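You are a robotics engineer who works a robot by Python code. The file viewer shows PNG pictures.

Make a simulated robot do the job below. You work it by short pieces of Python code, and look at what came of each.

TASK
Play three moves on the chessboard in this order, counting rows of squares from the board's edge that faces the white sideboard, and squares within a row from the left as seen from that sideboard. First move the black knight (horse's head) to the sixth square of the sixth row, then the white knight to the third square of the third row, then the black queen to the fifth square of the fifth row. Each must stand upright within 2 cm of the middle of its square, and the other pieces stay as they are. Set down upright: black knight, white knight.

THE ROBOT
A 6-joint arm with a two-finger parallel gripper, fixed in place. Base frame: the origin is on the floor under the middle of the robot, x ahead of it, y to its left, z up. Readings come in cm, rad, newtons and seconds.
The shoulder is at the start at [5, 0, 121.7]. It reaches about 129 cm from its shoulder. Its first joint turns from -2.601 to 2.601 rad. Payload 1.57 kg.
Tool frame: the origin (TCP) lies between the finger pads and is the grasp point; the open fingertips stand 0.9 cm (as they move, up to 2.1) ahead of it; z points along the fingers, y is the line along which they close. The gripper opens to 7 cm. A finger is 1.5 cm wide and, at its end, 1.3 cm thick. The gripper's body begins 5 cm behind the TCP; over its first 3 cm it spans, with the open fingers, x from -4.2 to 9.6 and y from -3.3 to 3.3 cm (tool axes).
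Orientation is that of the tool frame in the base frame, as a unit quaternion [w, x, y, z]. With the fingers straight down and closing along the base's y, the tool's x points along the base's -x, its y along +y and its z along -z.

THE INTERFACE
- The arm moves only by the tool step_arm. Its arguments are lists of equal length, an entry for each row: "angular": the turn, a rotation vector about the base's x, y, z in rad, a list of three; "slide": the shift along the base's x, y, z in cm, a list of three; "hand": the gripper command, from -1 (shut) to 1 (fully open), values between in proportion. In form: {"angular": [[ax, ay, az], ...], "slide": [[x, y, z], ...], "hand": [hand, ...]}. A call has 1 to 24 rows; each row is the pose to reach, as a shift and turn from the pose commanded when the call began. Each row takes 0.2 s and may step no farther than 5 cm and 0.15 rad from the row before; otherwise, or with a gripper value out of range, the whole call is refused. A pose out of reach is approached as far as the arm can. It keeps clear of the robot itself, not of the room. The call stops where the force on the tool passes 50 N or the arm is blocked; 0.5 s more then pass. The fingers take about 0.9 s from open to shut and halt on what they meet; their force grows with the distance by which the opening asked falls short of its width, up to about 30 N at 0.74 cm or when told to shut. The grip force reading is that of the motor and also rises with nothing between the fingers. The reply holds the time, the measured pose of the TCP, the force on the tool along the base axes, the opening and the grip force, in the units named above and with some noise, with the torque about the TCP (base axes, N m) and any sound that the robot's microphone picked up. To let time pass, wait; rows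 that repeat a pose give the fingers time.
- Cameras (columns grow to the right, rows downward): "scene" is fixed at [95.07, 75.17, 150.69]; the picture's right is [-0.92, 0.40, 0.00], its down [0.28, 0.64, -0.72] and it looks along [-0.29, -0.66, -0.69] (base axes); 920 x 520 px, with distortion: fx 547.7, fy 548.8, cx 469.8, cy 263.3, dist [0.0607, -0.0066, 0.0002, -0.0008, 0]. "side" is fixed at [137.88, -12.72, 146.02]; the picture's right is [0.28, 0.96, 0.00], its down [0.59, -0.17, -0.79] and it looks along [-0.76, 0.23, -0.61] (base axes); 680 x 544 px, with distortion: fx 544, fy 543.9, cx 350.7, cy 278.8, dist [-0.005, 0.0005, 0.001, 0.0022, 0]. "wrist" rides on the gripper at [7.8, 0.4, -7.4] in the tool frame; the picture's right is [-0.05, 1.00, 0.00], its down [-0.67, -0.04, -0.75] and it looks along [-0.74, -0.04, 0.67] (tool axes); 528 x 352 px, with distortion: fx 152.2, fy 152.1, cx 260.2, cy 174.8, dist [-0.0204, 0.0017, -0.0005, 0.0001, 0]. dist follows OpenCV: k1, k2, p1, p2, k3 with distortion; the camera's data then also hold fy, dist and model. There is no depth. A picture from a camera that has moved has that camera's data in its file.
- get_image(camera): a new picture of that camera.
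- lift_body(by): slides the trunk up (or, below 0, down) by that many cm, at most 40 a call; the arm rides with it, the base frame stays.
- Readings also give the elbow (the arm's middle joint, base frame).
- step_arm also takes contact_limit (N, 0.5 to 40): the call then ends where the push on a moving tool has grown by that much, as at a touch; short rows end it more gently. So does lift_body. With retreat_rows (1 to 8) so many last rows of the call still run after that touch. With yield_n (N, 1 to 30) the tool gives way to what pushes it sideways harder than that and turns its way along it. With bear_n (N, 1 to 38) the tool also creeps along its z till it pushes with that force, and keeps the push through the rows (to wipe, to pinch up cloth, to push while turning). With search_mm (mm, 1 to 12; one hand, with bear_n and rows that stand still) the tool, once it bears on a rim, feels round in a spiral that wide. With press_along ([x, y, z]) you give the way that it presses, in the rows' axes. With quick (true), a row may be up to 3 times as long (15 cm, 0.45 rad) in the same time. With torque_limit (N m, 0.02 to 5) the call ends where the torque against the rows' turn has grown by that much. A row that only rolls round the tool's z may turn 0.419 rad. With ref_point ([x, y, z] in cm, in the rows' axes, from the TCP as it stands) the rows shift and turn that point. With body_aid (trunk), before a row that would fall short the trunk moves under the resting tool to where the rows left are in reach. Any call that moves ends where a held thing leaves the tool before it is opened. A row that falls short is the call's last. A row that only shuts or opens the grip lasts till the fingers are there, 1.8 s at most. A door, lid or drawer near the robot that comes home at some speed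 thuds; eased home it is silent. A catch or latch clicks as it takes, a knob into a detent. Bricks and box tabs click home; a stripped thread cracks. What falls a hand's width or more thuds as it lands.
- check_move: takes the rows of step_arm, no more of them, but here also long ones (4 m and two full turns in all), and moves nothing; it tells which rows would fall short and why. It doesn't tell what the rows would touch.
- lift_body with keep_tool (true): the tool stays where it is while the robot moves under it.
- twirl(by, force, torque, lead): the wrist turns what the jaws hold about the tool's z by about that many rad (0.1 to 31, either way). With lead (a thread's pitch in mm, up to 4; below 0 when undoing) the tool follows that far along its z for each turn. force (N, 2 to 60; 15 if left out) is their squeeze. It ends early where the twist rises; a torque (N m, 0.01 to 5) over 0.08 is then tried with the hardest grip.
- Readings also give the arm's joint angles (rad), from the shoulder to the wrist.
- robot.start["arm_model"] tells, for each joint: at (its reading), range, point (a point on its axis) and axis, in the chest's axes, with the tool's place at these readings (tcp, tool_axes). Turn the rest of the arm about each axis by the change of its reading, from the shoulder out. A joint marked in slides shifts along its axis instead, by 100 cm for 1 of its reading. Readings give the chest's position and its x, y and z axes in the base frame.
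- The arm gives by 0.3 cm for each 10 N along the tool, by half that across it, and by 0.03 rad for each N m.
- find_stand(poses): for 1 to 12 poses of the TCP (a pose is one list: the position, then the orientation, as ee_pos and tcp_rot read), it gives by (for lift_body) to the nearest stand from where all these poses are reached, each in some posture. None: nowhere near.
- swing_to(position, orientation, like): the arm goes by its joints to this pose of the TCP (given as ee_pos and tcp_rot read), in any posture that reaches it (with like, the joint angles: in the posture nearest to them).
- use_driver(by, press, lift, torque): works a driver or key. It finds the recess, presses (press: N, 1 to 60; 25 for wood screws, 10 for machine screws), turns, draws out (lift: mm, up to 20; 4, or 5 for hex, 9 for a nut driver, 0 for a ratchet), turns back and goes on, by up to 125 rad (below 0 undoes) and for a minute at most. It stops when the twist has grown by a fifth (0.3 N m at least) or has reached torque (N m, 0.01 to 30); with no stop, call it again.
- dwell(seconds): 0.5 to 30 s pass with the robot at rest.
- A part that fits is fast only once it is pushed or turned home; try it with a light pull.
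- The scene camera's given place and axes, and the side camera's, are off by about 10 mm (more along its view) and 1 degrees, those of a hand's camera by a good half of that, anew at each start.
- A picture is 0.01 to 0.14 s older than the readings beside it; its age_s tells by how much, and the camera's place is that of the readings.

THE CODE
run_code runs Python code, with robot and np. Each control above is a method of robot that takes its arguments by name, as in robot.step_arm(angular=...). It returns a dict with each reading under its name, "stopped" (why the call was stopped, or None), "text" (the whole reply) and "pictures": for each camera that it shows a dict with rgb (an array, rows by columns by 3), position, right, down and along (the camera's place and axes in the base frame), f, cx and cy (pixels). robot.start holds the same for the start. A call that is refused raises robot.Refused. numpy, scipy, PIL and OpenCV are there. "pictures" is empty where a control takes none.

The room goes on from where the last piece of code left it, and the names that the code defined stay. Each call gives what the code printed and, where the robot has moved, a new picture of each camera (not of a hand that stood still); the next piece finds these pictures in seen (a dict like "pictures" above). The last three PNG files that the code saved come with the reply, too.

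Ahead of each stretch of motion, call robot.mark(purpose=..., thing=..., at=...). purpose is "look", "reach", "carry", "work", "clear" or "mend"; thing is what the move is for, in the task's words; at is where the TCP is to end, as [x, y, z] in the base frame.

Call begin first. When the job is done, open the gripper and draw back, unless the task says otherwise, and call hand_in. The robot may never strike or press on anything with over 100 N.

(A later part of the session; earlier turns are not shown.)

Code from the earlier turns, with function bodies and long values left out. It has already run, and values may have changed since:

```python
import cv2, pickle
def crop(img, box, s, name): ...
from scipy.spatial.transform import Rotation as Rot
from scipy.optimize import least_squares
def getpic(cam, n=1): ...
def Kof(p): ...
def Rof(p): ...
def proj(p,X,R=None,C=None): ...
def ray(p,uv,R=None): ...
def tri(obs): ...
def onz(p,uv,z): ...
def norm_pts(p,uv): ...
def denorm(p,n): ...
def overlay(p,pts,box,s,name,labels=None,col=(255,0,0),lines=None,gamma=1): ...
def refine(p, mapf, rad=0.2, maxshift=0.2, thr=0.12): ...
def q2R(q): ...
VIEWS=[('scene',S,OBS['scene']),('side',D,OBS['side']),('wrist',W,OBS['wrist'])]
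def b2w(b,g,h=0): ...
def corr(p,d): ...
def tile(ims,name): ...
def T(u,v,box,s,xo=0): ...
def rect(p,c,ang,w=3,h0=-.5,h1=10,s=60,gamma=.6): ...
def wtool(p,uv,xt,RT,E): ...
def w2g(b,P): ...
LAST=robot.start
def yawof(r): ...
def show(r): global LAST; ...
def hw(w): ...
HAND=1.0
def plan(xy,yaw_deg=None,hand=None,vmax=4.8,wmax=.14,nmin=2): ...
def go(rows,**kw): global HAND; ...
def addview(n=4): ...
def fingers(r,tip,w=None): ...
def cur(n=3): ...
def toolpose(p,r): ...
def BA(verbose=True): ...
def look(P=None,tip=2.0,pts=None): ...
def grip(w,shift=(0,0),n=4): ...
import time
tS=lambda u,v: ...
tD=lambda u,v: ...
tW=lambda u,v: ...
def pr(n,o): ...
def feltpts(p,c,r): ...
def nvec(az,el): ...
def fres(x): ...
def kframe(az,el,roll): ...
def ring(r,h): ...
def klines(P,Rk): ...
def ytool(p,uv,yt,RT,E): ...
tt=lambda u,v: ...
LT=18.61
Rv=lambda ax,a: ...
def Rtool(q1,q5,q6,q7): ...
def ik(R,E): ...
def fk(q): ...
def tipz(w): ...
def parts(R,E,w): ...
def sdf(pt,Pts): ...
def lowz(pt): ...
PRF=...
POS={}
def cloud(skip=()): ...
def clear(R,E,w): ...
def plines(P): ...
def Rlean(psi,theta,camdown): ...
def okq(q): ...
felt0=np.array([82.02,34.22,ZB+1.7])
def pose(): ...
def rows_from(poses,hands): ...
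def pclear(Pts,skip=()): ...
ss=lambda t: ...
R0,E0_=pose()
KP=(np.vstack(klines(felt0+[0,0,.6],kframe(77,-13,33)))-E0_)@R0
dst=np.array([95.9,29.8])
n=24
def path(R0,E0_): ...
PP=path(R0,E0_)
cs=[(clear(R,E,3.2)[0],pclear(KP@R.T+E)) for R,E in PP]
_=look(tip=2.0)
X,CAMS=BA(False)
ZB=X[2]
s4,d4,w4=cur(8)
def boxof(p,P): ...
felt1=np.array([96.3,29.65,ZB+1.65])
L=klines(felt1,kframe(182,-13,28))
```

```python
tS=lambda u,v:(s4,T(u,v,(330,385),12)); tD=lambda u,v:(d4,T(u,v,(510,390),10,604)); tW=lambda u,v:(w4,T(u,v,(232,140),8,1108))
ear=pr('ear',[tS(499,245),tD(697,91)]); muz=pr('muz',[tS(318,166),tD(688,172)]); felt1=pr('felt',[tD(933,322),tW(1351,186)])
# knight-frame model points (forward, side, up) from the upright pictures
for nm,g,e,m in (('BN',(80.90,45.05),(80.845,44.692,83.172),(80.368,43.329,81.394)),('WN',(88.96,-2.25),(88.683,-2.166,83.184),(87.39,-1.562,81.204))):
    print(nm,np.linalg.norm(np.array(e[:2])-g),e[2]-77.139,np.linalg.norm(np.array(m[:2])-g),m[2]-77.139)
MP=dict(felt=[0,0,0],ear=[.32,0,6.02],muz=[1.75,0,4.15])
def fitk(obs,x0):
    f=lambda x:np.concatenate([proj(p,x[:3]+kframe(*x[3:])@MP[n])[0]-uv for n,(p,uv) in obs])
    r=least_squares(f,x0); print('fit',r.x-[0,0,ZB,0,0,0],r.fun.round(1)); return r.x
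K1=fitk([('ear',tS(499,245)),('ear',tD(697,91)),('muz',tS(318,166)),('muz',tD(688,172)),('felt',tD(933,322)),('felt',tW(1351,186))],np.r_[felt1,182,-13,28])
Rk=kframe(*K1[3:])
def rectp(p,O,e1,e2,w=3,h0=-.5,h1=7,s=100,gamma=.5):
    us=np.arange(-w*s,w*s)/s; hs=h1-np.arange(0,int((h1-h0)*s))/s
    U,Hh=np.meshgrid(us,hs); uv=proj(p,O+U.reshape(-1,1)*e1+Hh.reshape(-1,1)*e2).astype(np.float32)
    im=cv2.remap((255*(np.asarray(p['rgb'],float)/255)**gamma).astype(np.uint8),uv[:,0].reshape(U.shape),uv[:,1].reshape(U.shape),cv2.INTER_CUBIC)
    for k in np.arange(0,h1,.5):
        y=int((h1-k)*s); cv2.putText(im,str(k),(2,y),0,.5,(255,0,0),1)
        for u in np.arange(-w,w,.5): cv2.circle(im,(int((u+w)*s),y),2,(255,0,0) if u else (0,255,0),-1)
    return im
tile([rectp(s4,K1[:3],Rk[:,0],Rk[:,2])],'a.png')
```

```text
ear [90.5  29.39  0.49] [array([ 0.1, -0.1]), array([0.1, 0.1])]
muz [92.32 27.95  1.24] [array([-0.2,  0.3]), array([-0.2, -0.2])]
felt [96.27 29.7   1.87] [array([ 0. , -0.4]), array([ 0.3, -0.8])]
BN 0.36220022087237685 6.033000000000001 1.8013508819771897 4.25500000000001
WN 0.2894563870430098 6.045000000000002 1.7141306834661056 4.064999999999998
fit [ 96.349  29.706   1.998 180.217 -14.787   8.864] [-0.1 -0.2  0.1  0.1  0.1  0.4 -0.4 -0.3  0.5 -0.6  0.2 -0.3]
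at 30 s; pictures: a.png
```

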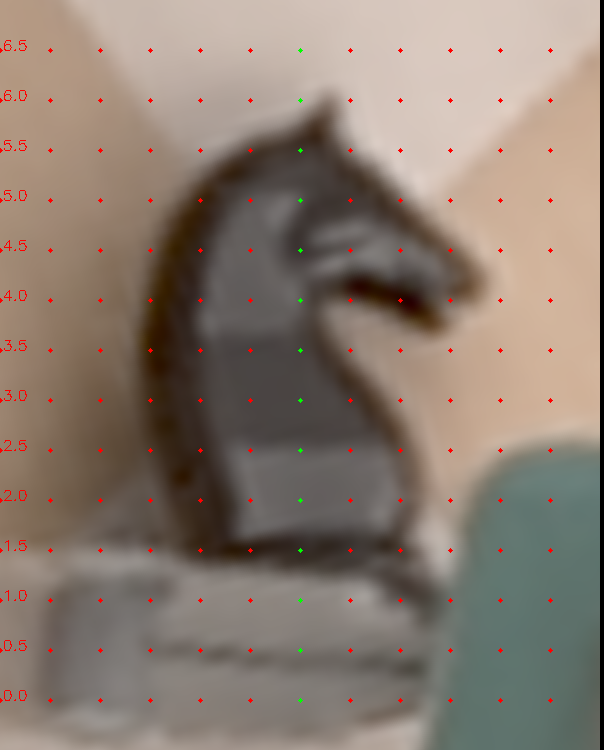

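```python
obs=[('ear',tS(499,245)),('ear',tD(697,91)),('muz',tS(318,166)),('felt',tD(933,322)),('felt',tW(1351,184))]
f=lambda x:np.r_[np.concatenate([proj(p,x[:3]+kframe(*x[3:])@MP[n])[0]-uv for n,(p,uv) in obs]),(x[2]-ZB-1.66)*10,(x[5]-18)/10]
r=least_squares(f,K1); K1=r.x; print(K1-[0,0,ZB,0,0,0],r.fun.round(1))
Rk=kframe(*K1[3:]); ax=Rk[:,2]; kf0=kframe(K1[3],K1[4],0); vlat,tup=kf0[:,0],kf0[:,1]
Rpick=Rlean(K1[3],54,False)
tipc=K1[:3]+ax*1.85+tup*(-.48)-vlat*.05
Epick=tipc-Rpick[:,2]*2.05
print('Epick',Epick,'lowest finger corner',tipc[2]-ZB-.75*np.sin(np.radians(54)),clear(Rpick,Epick,4.8),ik(Rpick,Epick))
def cart(R1_,xy1,n,ease=ss):
    R0,E0_=pose(); wz=E0_[2]-R0[2,2]*LT; v=Rot.from_matrix(R1_@R0.T).as_rotvec(); out=[]
    for t in np.arange(1,n+1)/n:
        s=ease(t); R=Rot.from_rotvec(v*s).as_matrix()@R0
        out.append((R,np.r_[E0_[:2]+(np.array(xy1[:2])-E0_[:2])*s,wz+R[2,2]*LT]))
    return out
PP=cart(Rpick,Epick,11); KW=np.vstack(klines(K1[:3],Rk)); ws=5.6-0.8*ss(np.arange(1,12)/11)
cs=[(clear(R,E,w)[0],round(min(sdf(p,KW).min() for p in parts(R,E,w)),2),round(min(lowz(p) for p in parts(R,E,w))-ZB,2),okq(ik(R,E))) for (R,E),w in zip(PP,ws)]
for c in cs: print(c)
assert all(c[0][0]>1 and c[1]>.5 and c[2]>.6 and c[3] for c in cs)
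robot.mark(purpose='mend',thing='black knight',at=Epick.tolist())
go(rows_from(PP,[hw(w) for w in ws]))
s5,d5,w5=cur(6)
Rn,En=pose(); En2=En.copy(); En2[2]=Epick[2]; print('err',En2-Epick,Rot.from_matrix(Rn@Rpick.T).as_rotvec())
L=klines(K1[:3],Rk)
def around(p,P,r=30,s=9,lines=None,gamma=.5):
    u,v=proj(p,P)[0].astype(int); return overlay(p,[],(u-r,v-r,u+r,v+r),s,None,gamma=gamma,lines=[proj(p,l) for l in (lines or [])])
Pm=K1[:3]+ax*2.8
tile([around(p,Pm,lines=L) for p in (s5,d5,w5)],'a.png'); tile([around(p,Pm) for p in (s5,d5,w5)],'b.png')
print([proj(p,Pm)[0].astype(int)-30 for p in (s5,d5,w5)])
```

```text
[ 96.266  29.727   1.794 180.846 -14.283  15.679] [ 0.6 -0.3 -0.6  0.2  1.   0.1  0.1 -0.2 -0.1 -1.2  1.3 -0.2]
Epick [92.932 29.727 78.816] lowest finger corner 0.26590017772704777 ((2.37, 'knuckle', 'e4'), (2.21, 'rear')) [-0.385 78.624 -0.462 -0.716 -2.558 89.754]
((5.97, 'finger', 'e4'), np.float64(1.09), np.float64(1.2), np.True_)
((5.86, 'knuckle', 'e4'), np.float64(1.07), np.float64(1.19), np.True_)
((5.46, 'knuckle', 'e4'), np.float64(1.03), np.float64(1.32), np.True_)
((5.02, 'knuckle', 'e4'), np.float64(1.01), np.float64(1.71), np.True_)
((4.7, 'knuckle', 'e4'), np.float64(1.2), np.float64(2.44), np.True_)
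((4.62, 'knuckle', 'e4'), np.float64(1.8), np.float64(3.5), np.True_)
((4.84, 'knuckle', 'e4'), np.float64(2.71), np.float64(4.81), np.True_)
((5.29, 'knuckle', 'e4'), np.float64(3.83), np.float64(6.21), np.True_)
((5.91, 'knuckle', 'e4'), np.float64(4.94), np.float64(7.49), np.True_)
((6.45, 'knuckle', 'e4'), np.float64(5.78), np.float64(8.4), np.True_)
((6.67, 'knuckle', 'e4'), np.float64(6.1), np.float64(8.75), np.True_)
time: 33.1
ee_pos: [92.85, 29.72, 87.22]
tcp_rot: [-0.003, 0.89, 0.009, 0.455]
contact_force: [-0.1, 0.5, 0.4]
wrist_torque: [0.0, -0.02, 0.01]
gripper_width: 4.98
grip_force: 0.0
joint angles: [-0.386, 0.0, 0.143, 0.162, -0.466, -0.714, -2.559]
elbow: [68.63, 26.16, 97.69]
joints allow a turn about the tool's z of: [5.585, -0.349]
trunk travel left (down, up): [-47.4, 49.6]
chest position: [-0.1, -0.02, 98.17]
chest axes: [[1.0, 0.0, -0.0001], [0.0, 1.0, 0.0], [0.0001, 0.0, 1.0]]
yaw -178.7 z axis [ 0.81   0.014 -0.586]
err [-0.082 -0.007  0.   ] [-0.003 -0.003  0.004]
[array([320, 381]), array([501, 380]), array([234, 146])]
at 33 s; pictures: scene, wrist, side, a.png, b.png
```

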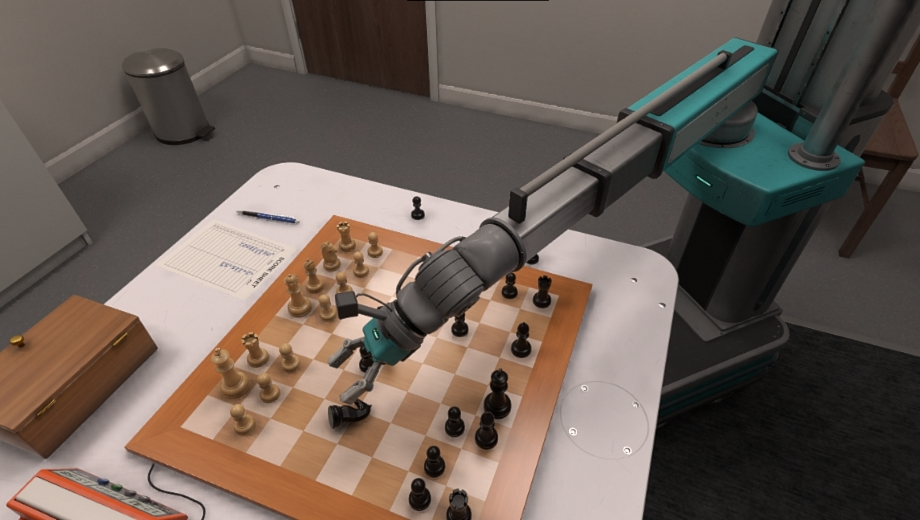

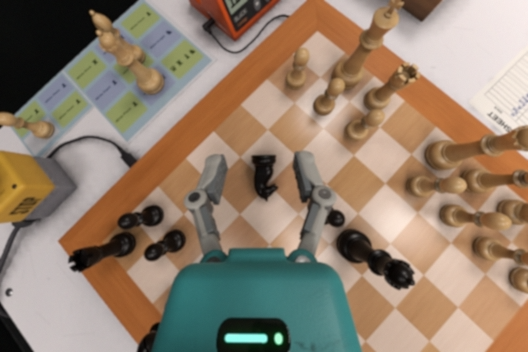

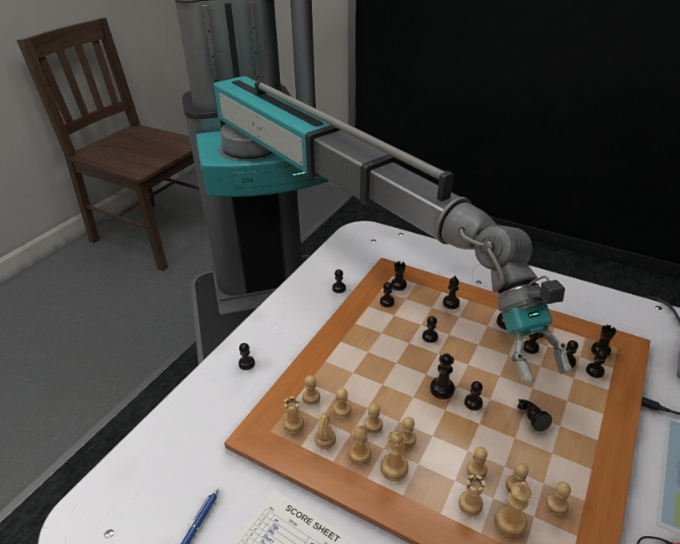

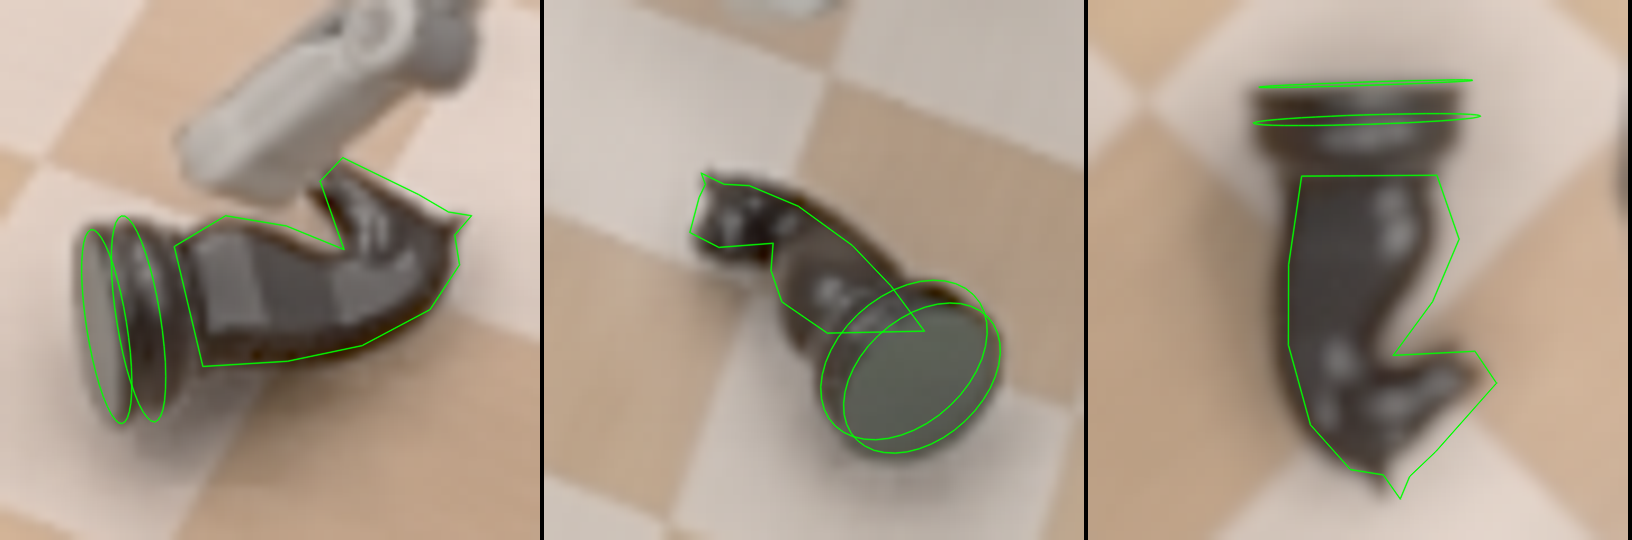

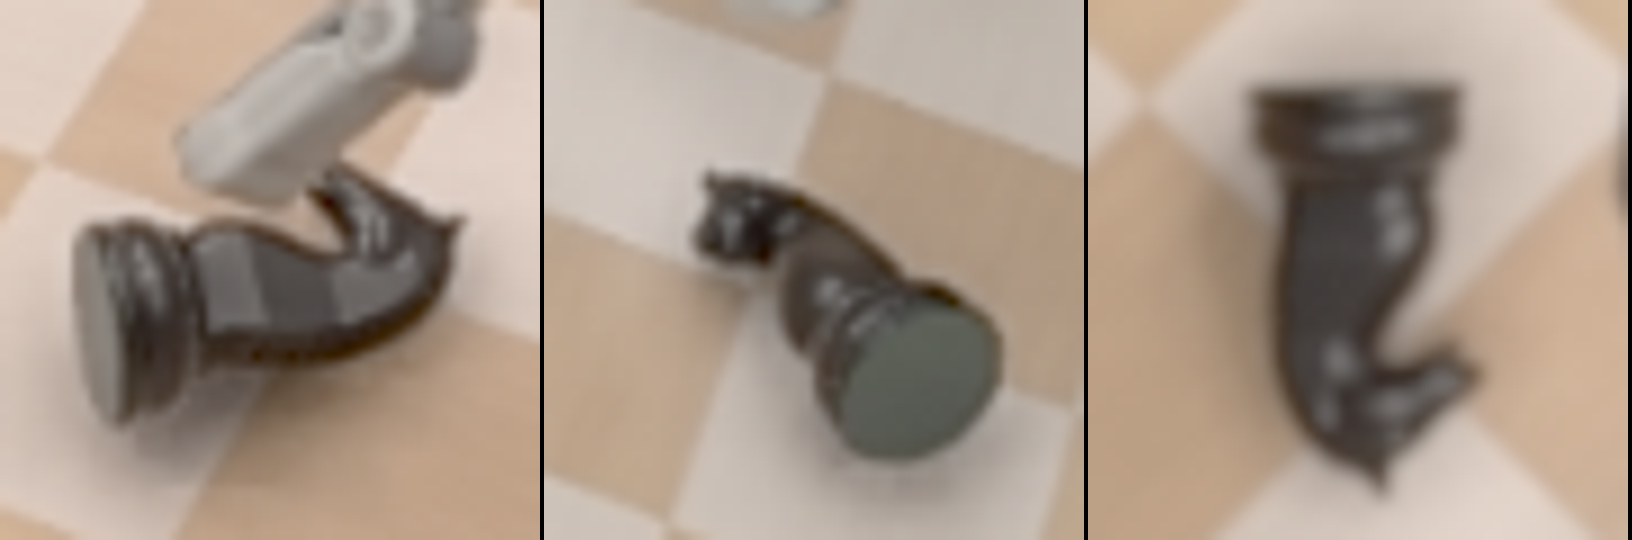

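```python
W5=addview(6); X,CAMS=BA(); ZB=X[2]; w5=CAMS[-1]; s5,d5,_w=cur(4)
tS=lambda u,v:(s5,T(u,v,(320,381),9)); tD=lambda u,v:(d5,T(u,v,(501,380),9,544)); tW=lambda u,v:(w5,T(u,v,(234,146),9,1088))
o=dict(ear=[tS(466,217),tD(708,171),tW(1383,494)],felt=[tS(98,327),tD(921,380),tW(1355,86)],muz=[tD(695,242),tW(1483,377)])
for k in o: pr(k,o[k])
K1=fitk([(k,x) for k in o for x in o[k]],K1)
Rk=kframe(*K1[3:]); kf0=kframe(K1[3],K1[4],0)
Rn,En=toolpose(W5,LAST); print(En, X[-6:])
for z in (78.75,78.8):
    E=np.r_[En[:2],z]; print(z,[(( E+Rn@[xx,0,2.05]-K1[:3])@kf0).round(2) for xx in(-.75,0,.75)], (E+Rn@[-.75,0,2.05])[2]-ZB)
tile([rectp(w5,K1[:3],kf0[:,0],kf0[:,2]),rectp(s5,K1[:3],Rk[:,0],Rk[:,2])],'a.png')
```

```text
corners 9
board [84.877 21.308 76.67   0.786  5.511] [0.033 0.031 0.075 0.001 0.004]
scene [-0.078  0.812  1.3    0.01  -0.006  0.   ] [0.065 0.08  0.082 0.001 0.001 0.001]
side [-0.021 -0.276  0.505  0.004 -0.    -0.001] [0.095 0.084 0.065 0.001 0.001 0.001]
wrist [ 0.039 -0.419  0.485  0.003  0.001  0.005] [0.018 0.05  0.07  0.001 0.001 0.001]
fing [ 0.782  4.595 -2.816  3.236 -1.854  0.802  3.583] res [ 0.  -0.9  0.4  0.2  0.   0.7 -0.1 -0.7  0.5 -0.6  0.1  0.3 -1.3 -0.7 -0.7  0.5 -1.   0.1  0.1  0.4  0.1 -0.  -0.5  0.4 -0.6 -0.4  0.2 -0.1  0.
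 -0.5]
rms [0.03, 0.03, 0.06, 0.08, 0.09, 0.08]
ear [90.5  29.4   0.52] [array([-0.2, -0.1]), array([0.1, 0.1]), array([-0.1,  0.4])]
felt [96.34 29.72  1.8 ] [array([ 0.3, -0.3]), array([0.1, 0.2]), array([-0.2, -0.1])]
muz [92.24 27.96  1.19] [array([-0.1, -0. ]), array([-0.1, -0.1])]
fit [ 96.352  29.714   1.816 180.143 -13.314  10.579] [-0.1 -0.1 -0.1  0.2 -0.   0.6  0.1 -0.3  0.1  0.3 -0.1 -0.3  0.   0.  -0.3 -0.1]
[92.82  29.848 87.203] [ 0.099 -0.019  0.008 -0.001 -0.003 -0.   ]
78.75 [array([-0.16, -0.97,  2.6 ]), array([-0.17, -0.48,  2.03]), array([-0.18,  0.01,  1.47])] 0.273096709770698
78.8 [array([-0.16, -0.92,  2.59]), array([-0.17, -0.43,  2.02]), array([-0.18,  0.06,  1.46])] 0.32309670977069516
at 33 s; pictures: a.png
```

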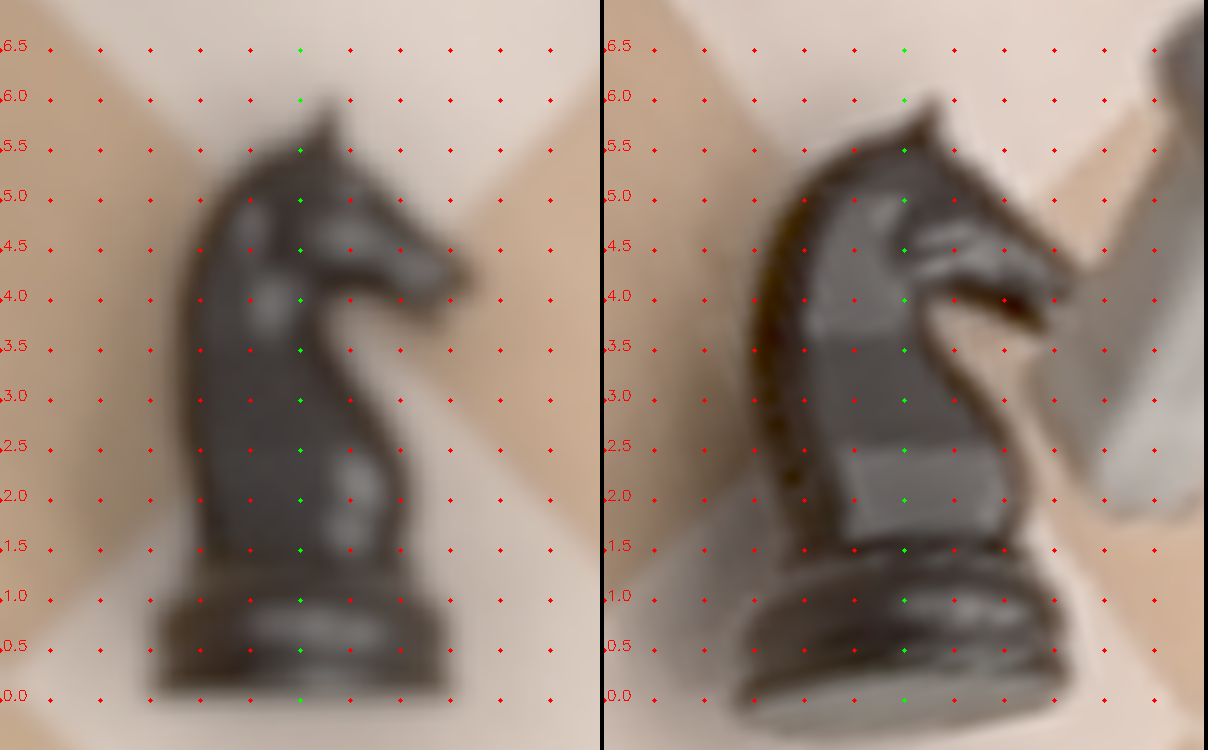

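```python
for k in POS: POS[k][1][2]=ZB
CL=cloud(); print(clear(Rn,np.r_[En[:2],78.78],5.0))
show(robot.lift_body(by=float(78.78-En[2])))
L=klines(K1[:3],Rk)
s6,d6,w6=look(P=K1[:3]+Rk[:,2]*2.5,tip=1.7)
```

```text
((2.38, 'knuckle', 'e4'), (2.21, 'rear'))
time: 34.4
ee_pos: [92.83, 29.86, 78.68]
tcp_rot: [-0.002, 0.89, 0.009, 0.455]
contact_force: [-0.1, 0.5, 0.1]
wrist_torque: [0.01, -0.01, 0.01]
gripper_width: 4.98
grip_force: 0.0
joint angles: [-0.386, 0.0, 0.143, 0.162, -0.464, -0.714, -2.56]
elbow: [68.67, 25.61, 89.19]
trunk travel left (down, up): [-38.9, 58.1]
chest position: [0.02, -0.08, 89.65]
chest axes: [[1.0, 0.0, -0.0003], [0.0, 1.0, -0.0002], [0.0003, 0.0002, 1.0]]
yaw -178.61 z axis [ 0.811  0.012 -0.586]
at 34 s; pictures: scene, wrist, side, a.png, b.png
```

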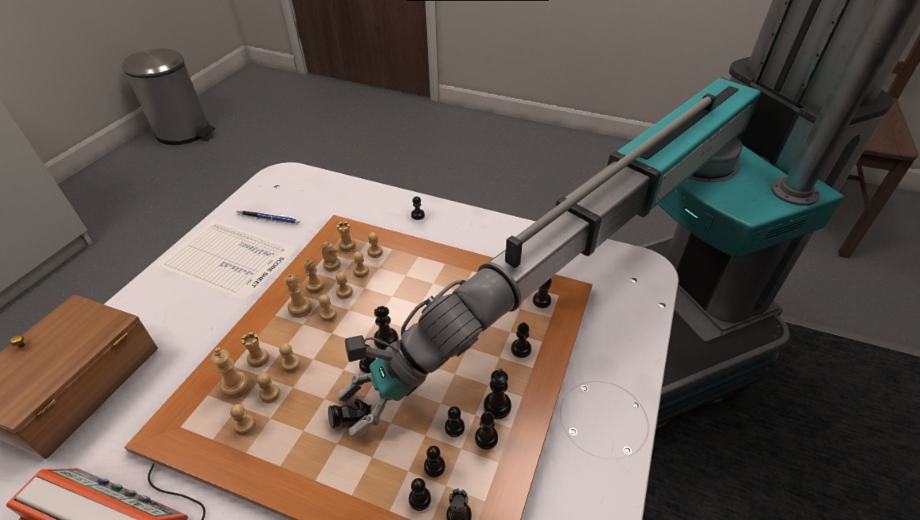

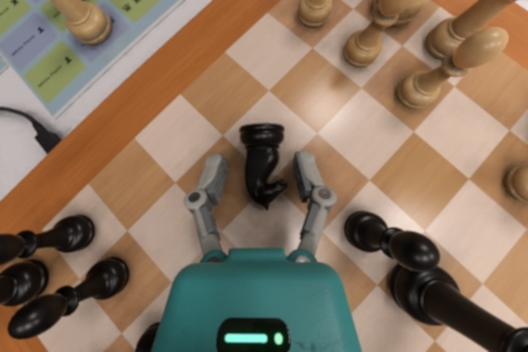

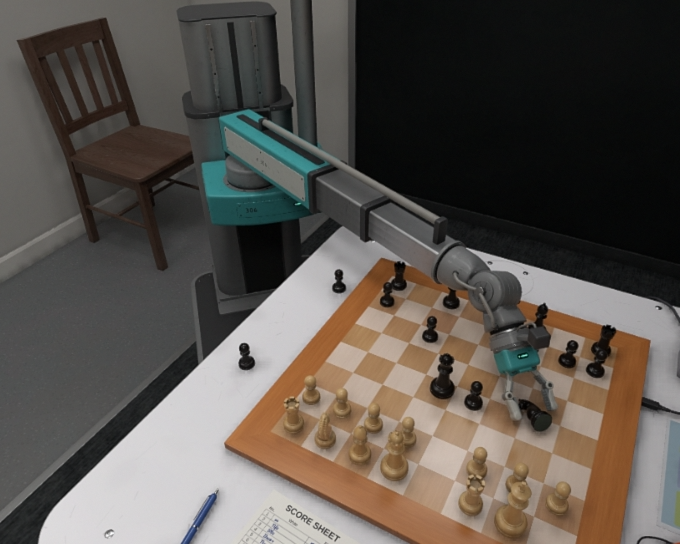

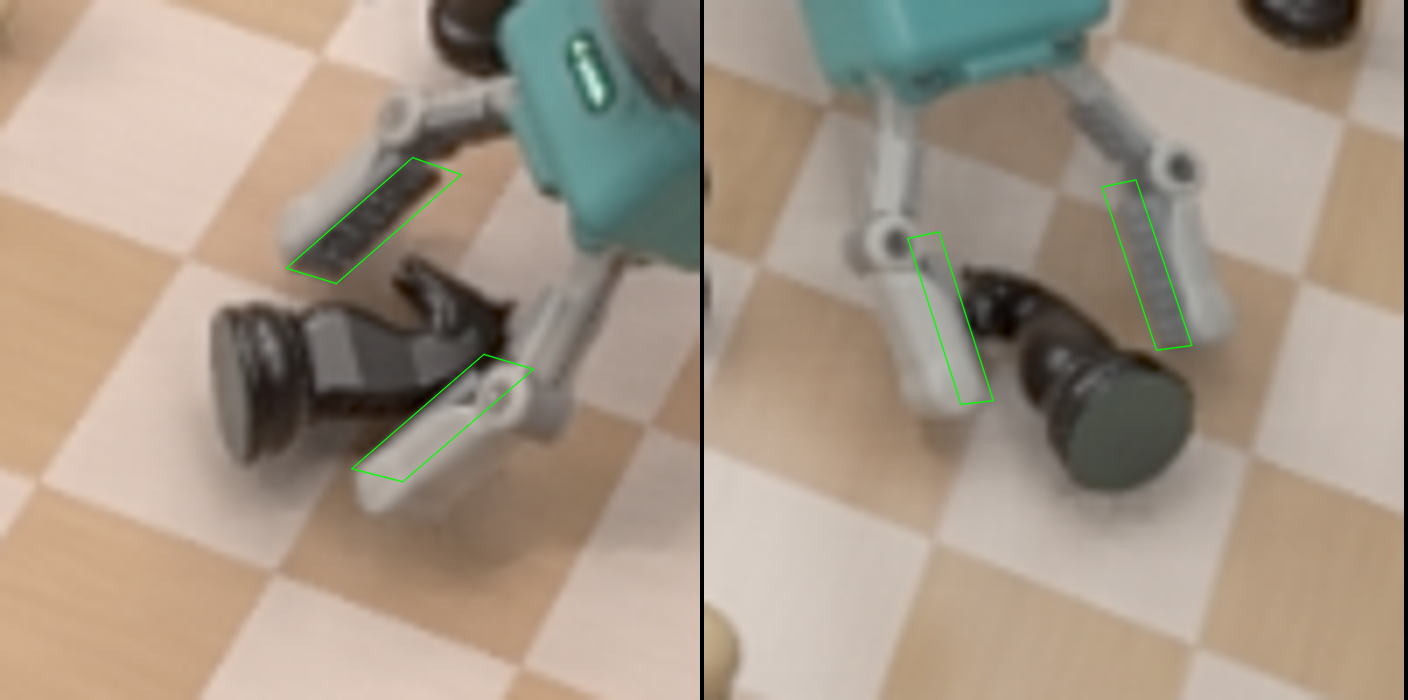

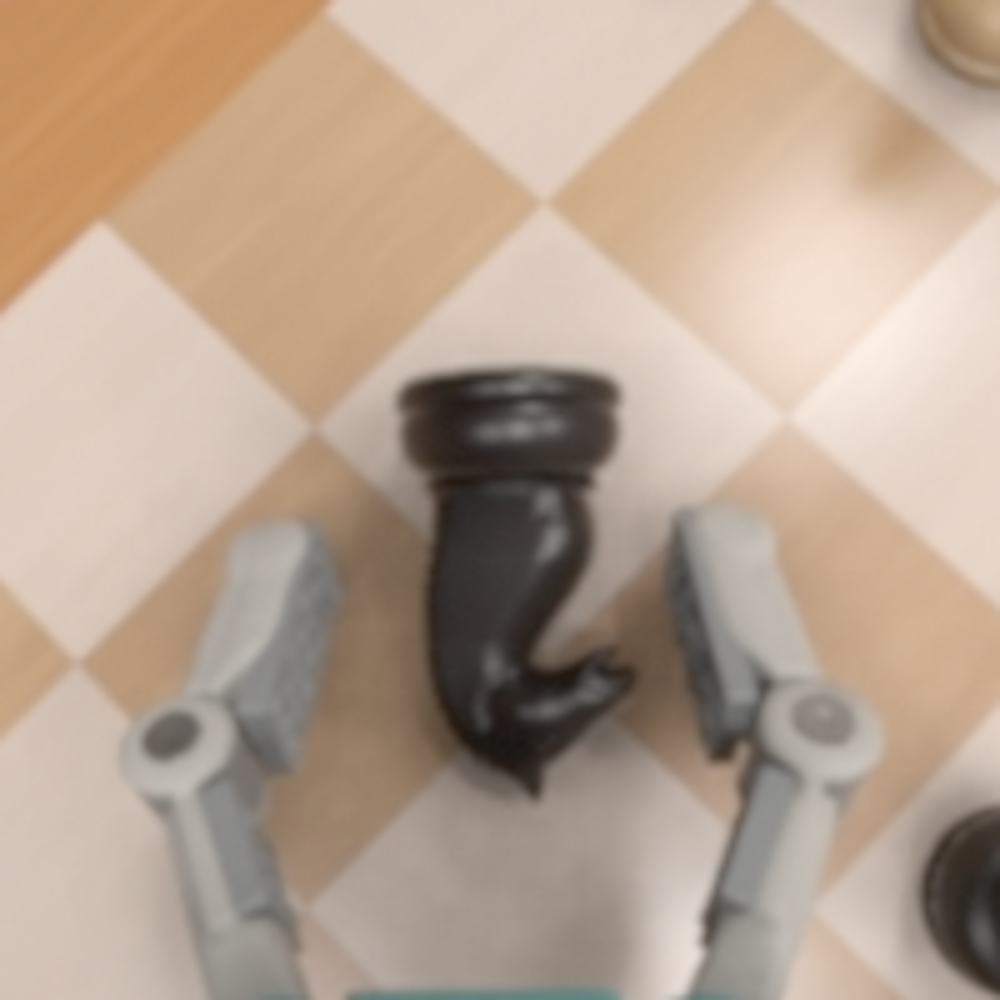

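```python
grip(1.75,(0.27,-0.08),n=5)
s7,d7,w7=look(P=K1[:3]+Rk[:,2]*2.5,tip=2.05)
```

```text
time: 36.2
ee_pos: [93.01, 29.74, 78.77]
tcp_rot: [-0.002, 0.891, 0.009, 0.453]
contact_force: [-0.2, -0.6, 2.4]
mean force: [-0.46, -0.06, 1.19]
wrist_torque: [0.0, 0.03, -0.02]
gripper_width: 2.71
grip_force: 27.7
joint angles: [-0.384, 0.0, 0.143, 0.164, -0.457, -0.716, -2.566]
elbow: [68.83, 25.75, 89.44]
joints allow a turn about the tool's z of: [5.585, -0.349]
trunk travel left (down, up): [-38.9, 58.1]
chest position: [-0.03, 0.01, 89.7]
chest axes: [[1.0, 0.0, 0.0001], [0.0, 1.0, 0.0], [-0.0001, 0.0, 1.0]]
yaw -178.62 z axis [ 0.808  0.012 -0.589]
at 36 s; pictures: scene, wrist, side, a.png, b.png
```

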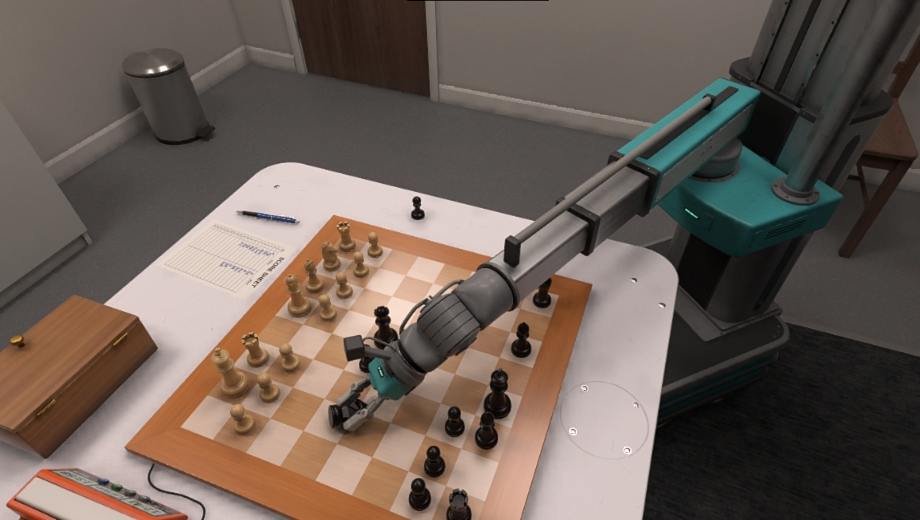

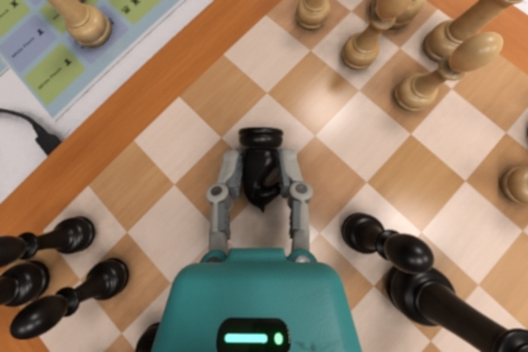

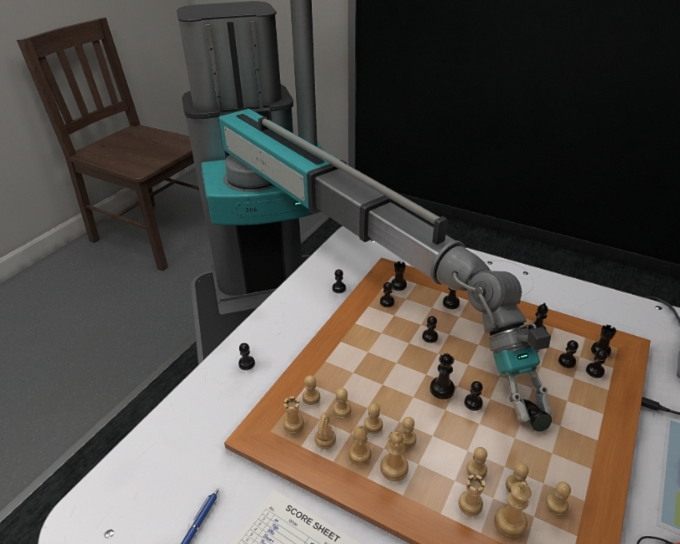

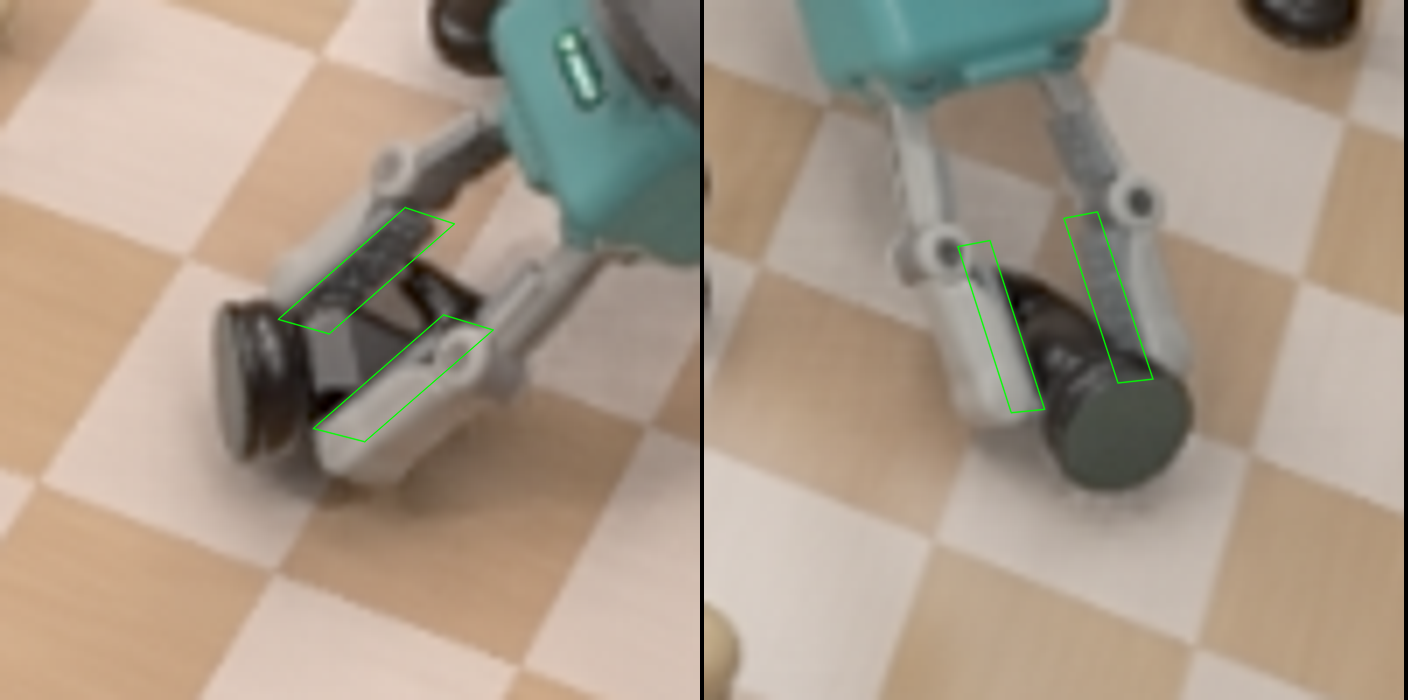

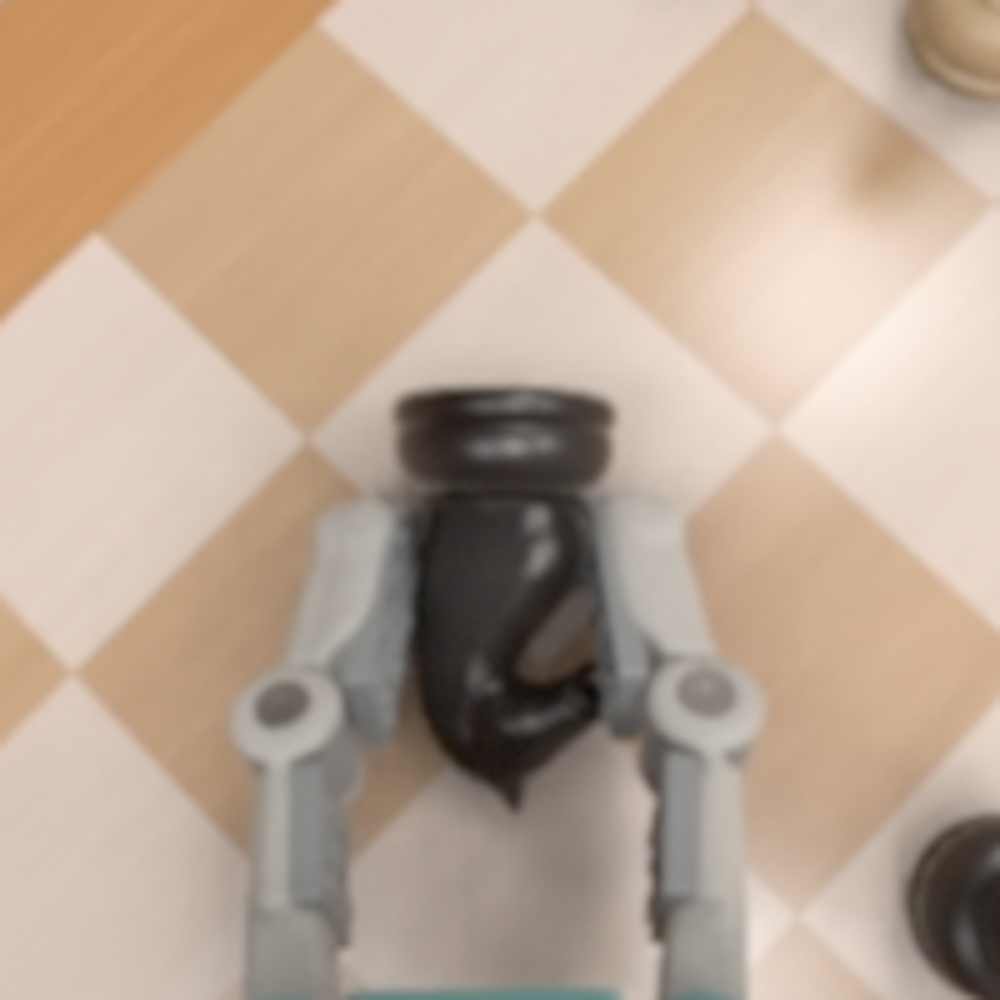

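```python
Pm=K1[:3]+Rk[:,2]*2.5
obs=[('felt',(s7,T(233,383,boxof(s7,Pm),7))),('felt',(d7,T(1125,432,boxof(d7,Pm),7,704))),('ear',(w7,T(517,814,(160,50),5))),('felt',(w7,T(505,410,(160,50),5)))]
obs6=[('felt',(s6,T(232,384,boxof(s6,Pm),7))),('felt',(d6,T(1127,432,boxof(d6,Pm),7,704))),('ear',(w6,T(537,801,(160,50),5))),('felt',(w6,T(510,393,(160,50),5)))]
for ob in (obs6,obs):
    f=lambda x:np.r_[np.concatenate([proj(p,x[:3]+kframe(*x[3:])@MP[n])[0]-uv for n,(p,uv) in ob]),(x[5]-10)/2]
    r=least_squares(f,K1); print(r.x-[0,0,ZB,0,0,0],r.fun.round(1))
K2=r.x.copy(); K2[4]=-12.5; K2[:3]=[96.33,29.71,ZB+1.78]
Rn,En=pose(); KR=Rn.T@kframe(*K2[3:]); KT=Rn.T@(K2[:3]-En); print('axis in tool',KR[:,2],'felt in tool',KT)
KP=np.vstack(klines(KT,KR)); F6=b2w(X,(5.5,5.5))[0]
def placepose(psi,resid=0):
    R=Rlean(psi,48,True); a=R@KR[:,2]; v=np.cross(a,[0,0,1]); R=Rot.from_rotvec(v/np.linalg.norm(v)*np.arcsin(np.linalg.norm(v))).as_matrix()@R
    p=np.radians(psi); R=Rv([-np.sin(p),np.cos(p),0],-np.radians(resid))@R
    return R,F6-R@KT
for psi in (235,240,245,250,255,305,310,313):
    R,E=placepose(psi); print(psi,np.degrees(np.arccos(-R[2,2])).round(1),E,ik(R,E),clear(R,E,5.0))
def jpath(q0,q1,n): return [fk(q0+(q1-q0)*ss(t)) for t in np.arange(1,n+1)/n]
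for psi in (247,312):
  for lift in (5,6,7,8,10,11):
    q0=ik(Rn,En); q0[5]+=lift; q1=ik(*placepose(psi)); dz=q0[5]-q1[5]; q1[5]=q0[5]; PP=jpath(q0,q1,20)
    print(psi,lift,round(dz,1),min(clear(R,E,2.7)[0] for R,E in PP),min(clear(R,E,2.7)[1] for R,E in PP),min(pclear(KP@R.T+E) for R,E in PP),round(min((KP@R.T+E)[:,2].min() for R,E in PP)-ZB,2))
```

```text
[ 96.344  29.697   1.783 179.763 -13.762  10.   ] [-0.1  0.1  0.4 -0.1 -0.   0.   0.2  0.1  0. ]
[ 96.303  29.572   1.697 177.904 -12.897  10.   ] [-0.  -0.3 -0.4  0.2 -0.  -0.  -0.3 -0.   0. ]
axis in tool [-0.749 -0.054 -0.66 ] felt in tool [1.696 0.088 2.871]
235 48.7 [84.205 32.203 79.84 ] [-0.291 73.746  0.585 -0.914 -0.898 92.128] ((0.8, 'cam', 'c6'), (1.05, 'cam'))
240 48.7 [84.277 32.148 79.84 ] [-0.277 74.559  0.645 -0.972 -1.    92.128] ((1.43, 'finger', 'f7'), (1.05, 'cam'))
245 48.7 [84.353 32.1   79.84 ] [-0.265 75.47   0.695 -1.034 -1.093 92.128] ((1.57, 'finger', 'f7'), (1.05, 'cam'))
250 48.7 [84.433 32.059 79.84 ] [-0.253 76.47   0.736 -1.099 -1.177 92.128] ((1.74, 'finger', 'f7'), (1.05, 'cam'))
255 48.7 [84.517 32.025 79.84 ] [-0.244 77.548  0.769 -1.165 -1.256 92.128] ((1.06, 'cam', 'd4'), (1.05, 'cam'))
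305 48.7 [85.388 32.106 79.84 ] [-0.227 90.159  0.821 -1.821 -1.87  92.128] ((0.61, 'cam', 'e4'), (1.05, 'cam'))
310 48.7 [85.464 32.155 79.84 ] [-0.232 91.378  0.805 -1.881 -1.928 92.128] ((1.35, 'cam', 'e4'), (1.05, 'cam'))
313 48.7 [85.508 32.187 79.84 ] [-0.236 92.089  0.793 -1.915 -1.964 92.128] ((1.89, 'cam', 'e4'), (1.05, 'cam'))
247 5 2.6 (-0.65, 'cam', 'd4') (2.38, 'knuckle') (3.62, 'f7') -0.01
247 6 3.6 (-0.86, 'cam', 'd4') (3.38, 'knuckle') (3.66, 'f7') 0.99
247 7 4.6 (-0.31, 'cam', 'd4') (4.38, 'knuckle') (3.78, 'f7') 1.99
247 8 5.6 (0.38, 'cam', 'd4') (5.38, 'knuckle') (4.02, 'f7') 2.99
247 10 7.6 (2.08, 'cam', 'd4') (7.38, 'knuckle') (4.98, 'f7') 4.99
247 11 8.6 (2.95, 'cam', 'd4') (8.38, 'knuckle') (5.61, 'f7') 5.99
312 5 2.6 (1.98, 'body', 'e4') (0.34, 'knuckle') (3.62, 'f7') -3.62
312 6 3.6 (2.21, 'cam', 'e4') (1.34, 'knuckle') (3.66, 'f7') -2.62
312 7 4.6 (2.68, 'cam', 'e4') (2.34, 'knuckle') (3.78, 'f7') -1.62
312 8 5.6 (3.2, 'cam', 'e4') (3.34, 'knuckle') (4.0, 'f7') -0.62
312 10 7.6 (3.88, 'knuckle', 'e4') (5.34, 'knuckle') (4.66, 'f7') 1.38
312 11 8.6 (4.36, 'knuckle', 'e4') (6.34, 'knuckle') (5.1, 'f7') 2.38
at 36 s; pictures: none, as the robot has not moved
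```

```python
K2=r.x.copy(); K2[2]=ZB+1.74; KR=Rn.T@kframe(*K2[3:]); KT=Rn.T@(K2[:3]-En); KP=np.vstack(klines(KT,KR))
Rpl,Epl=placepose(248,1.2)
robot.mark(purpose='mend',thing='black knight',at=Epl.tolist())
show(robot.lift_body(by=10.0))
assert LAST['stopped'] is None and LAST['gripper_width']>2.55
wl=getpic('wrist',3)
m0=w7['rgb'][120:220,235:285].mean(2)<60; m1=wl['rgb'][120:220,235:285].mean(2)<60
iou=(m0&m1).sum()/(m0|m1).sum(); print('in-hand overlap',iou)
assert iou>.75
q0=ik(*pose()); q1=ik(Rpl,Epl); q1[5]=q0[5]; PP=jpath(q0,q1,24)
print(min(clear(R,E,2.7)[0] for R,E in PP))
go(rows_from(PP,[HAND]*24))
s8,d8,w8=cur(6); Rn,En=pose(); Pk=Rn@KT+En; L=klines(Pk,Rn@KR)
print('felt',Pk-F6,'axis',Rn@KR[:,2])
tile([around(p,Pk+[0,0,2.5],r=45 if p is w8 else 30,s=6 if p is w8 else 9,lines=L) for p in (s8,d8,w8)],'a.png')
```

```text
time: 37.9
ee_pos: [93.15, 29.66, 88.75]
tcp_rot: [-0.003, 0.891, 0.008, 0.453]
contact_force: [-0.7, 0.3, -0.2]
wrist_torque: [0.04, 0.04, -0.03]
gripper_width: 2.7
grip_force: 26.5
joint angles: [-0.382, 0.0, 0.143, 0.164, -0.457, -0.716, -2.566]
elbow: [69.06, 25.52, 99.32]
trunk travel left (down, up): [-48.9, 48.1]
chest position: [0.06, 0.01, 99.75]
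chest axes: [[1.0, 0.0, -0.0002], [0.0, 1.0, -0.0001], [0.0002, 0.0001, 1.0]]
yaw -178.88 z axis [ 0.808  0.013 -0.589]
in-hand overlap 0.8143227478937135
(1.87, 'cam', 'd4')
Traceback (most recent call last):
  File "code31", line 13, in <module>
    go(rows_from(PP,[HAND]*24))
    ~~^^^^^^^^^^^^^^^^^^^^^^^^^
  File "code7", line 26, in go
    r=robot.step_arm(**rows,**kw); HAND=rows['hand'][-1]; show(r); return r
Refused: row 12 steps farther than a row can; nothing moved
at 38 s; pictures: scene, wrist, side
```

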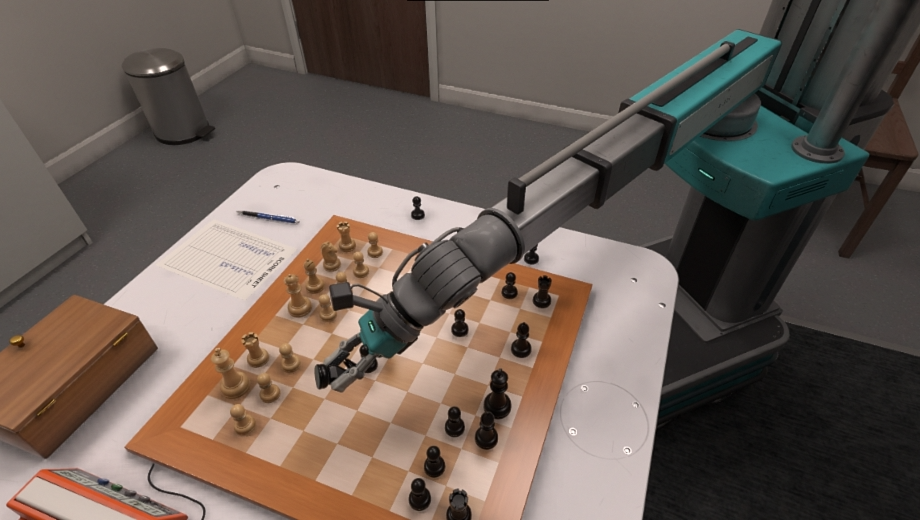

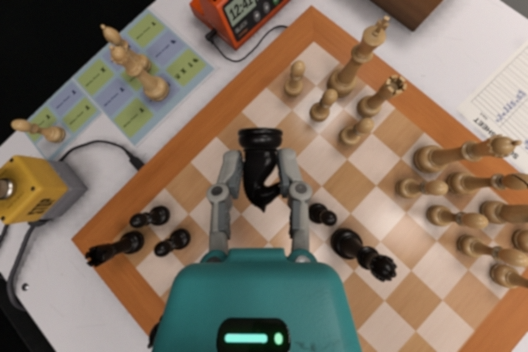

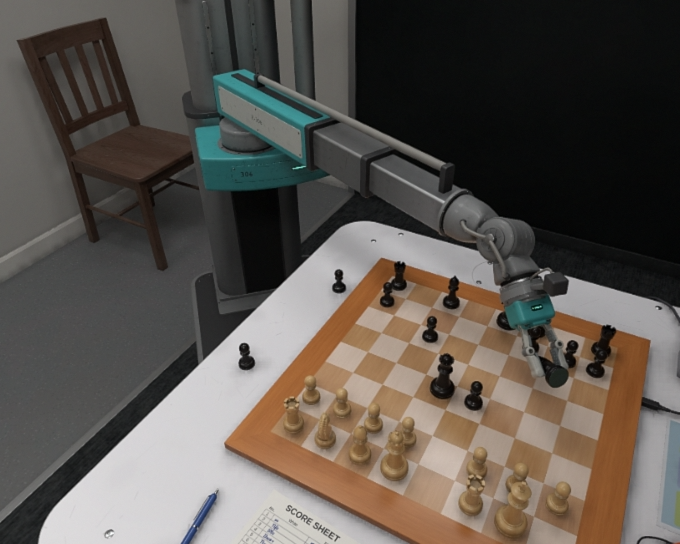

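```python
def trap(n,k=4):
    v=np.minimum(1,np.minimum(np.arange(1,n+1),np.arange(n,0,-1))/(k+1.)); return np.cumsum(v)/v.sum()
def jpath(q0,q1,n,k=4): return [fk(q0+(q1-q0)*s) for s in trap(n,k)]
def steps(PP):
    P=[pose()]+PP
    return max(Rot.from_matrix(a[0]@b[0].T).magnitude() for a,b in zip(P,P[1:])),max(np.linalg.norm(a[1]-b[1]) for a,b in zip(P,P[1:]))
PP=jpath(q0,q1,24); print(steps(PP),min(clear(R,E,2.7)[0] for R,E in PP))
go(rows_from(PP,[HAND]*24))
s8,d8,w8=cur(6); Rn,En=pose(); Pk=Rn@KT+En; L=klines(Pk,Rn@KR)
print('felt',Pk-F6,'axis',Rn@KR[:,2])
tile([around(p,Pk+[0,0,2.5],r=54 if p is w8 else 30,s=5 if p is w8 else 9,lines=L) for p in (s8,d8,w8)],'a.png')
```

```text
(0.12454327501589807, np.float64(0.6096080931597904)) (1.88, 'cam', 'd4')
time: 42.9
ee_pos: [84.32, 32.1, 87.31]
tcp_rot: [0.348, -0.52, 0.753, 0.205]
contact_force: [0.6, -0.5, 0.2]
wrist_torque: [0.0, -0.01, 0.0]
gripper_width: 2.7
grip_force: 25.7
joint angles: [-0.26, 0.0, 0.131, 0.15, 0.702, -1.08, -1.133]
elbow: [69.03, 16.84, 99.54]
joints allow a turn about the tool's z of: [4.014, -1.745]
trunk travel left (down, up): [-48.9, 48.1]
chest position: [0.05, -0.0, 99.75]
chest axes: [[1.0, 0.0, -0.0001], [0.0, 1.0, 0.0], [0.0001, 0.0, 1.0]]
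yaw 71.24 z axis [ 0.311  0.67  -0.674]
felt [-0.22   0.056  7.481] axis [0.01  0.023 1.   ]
at 43 s; pictures: scene, wrist, side, a.png
```

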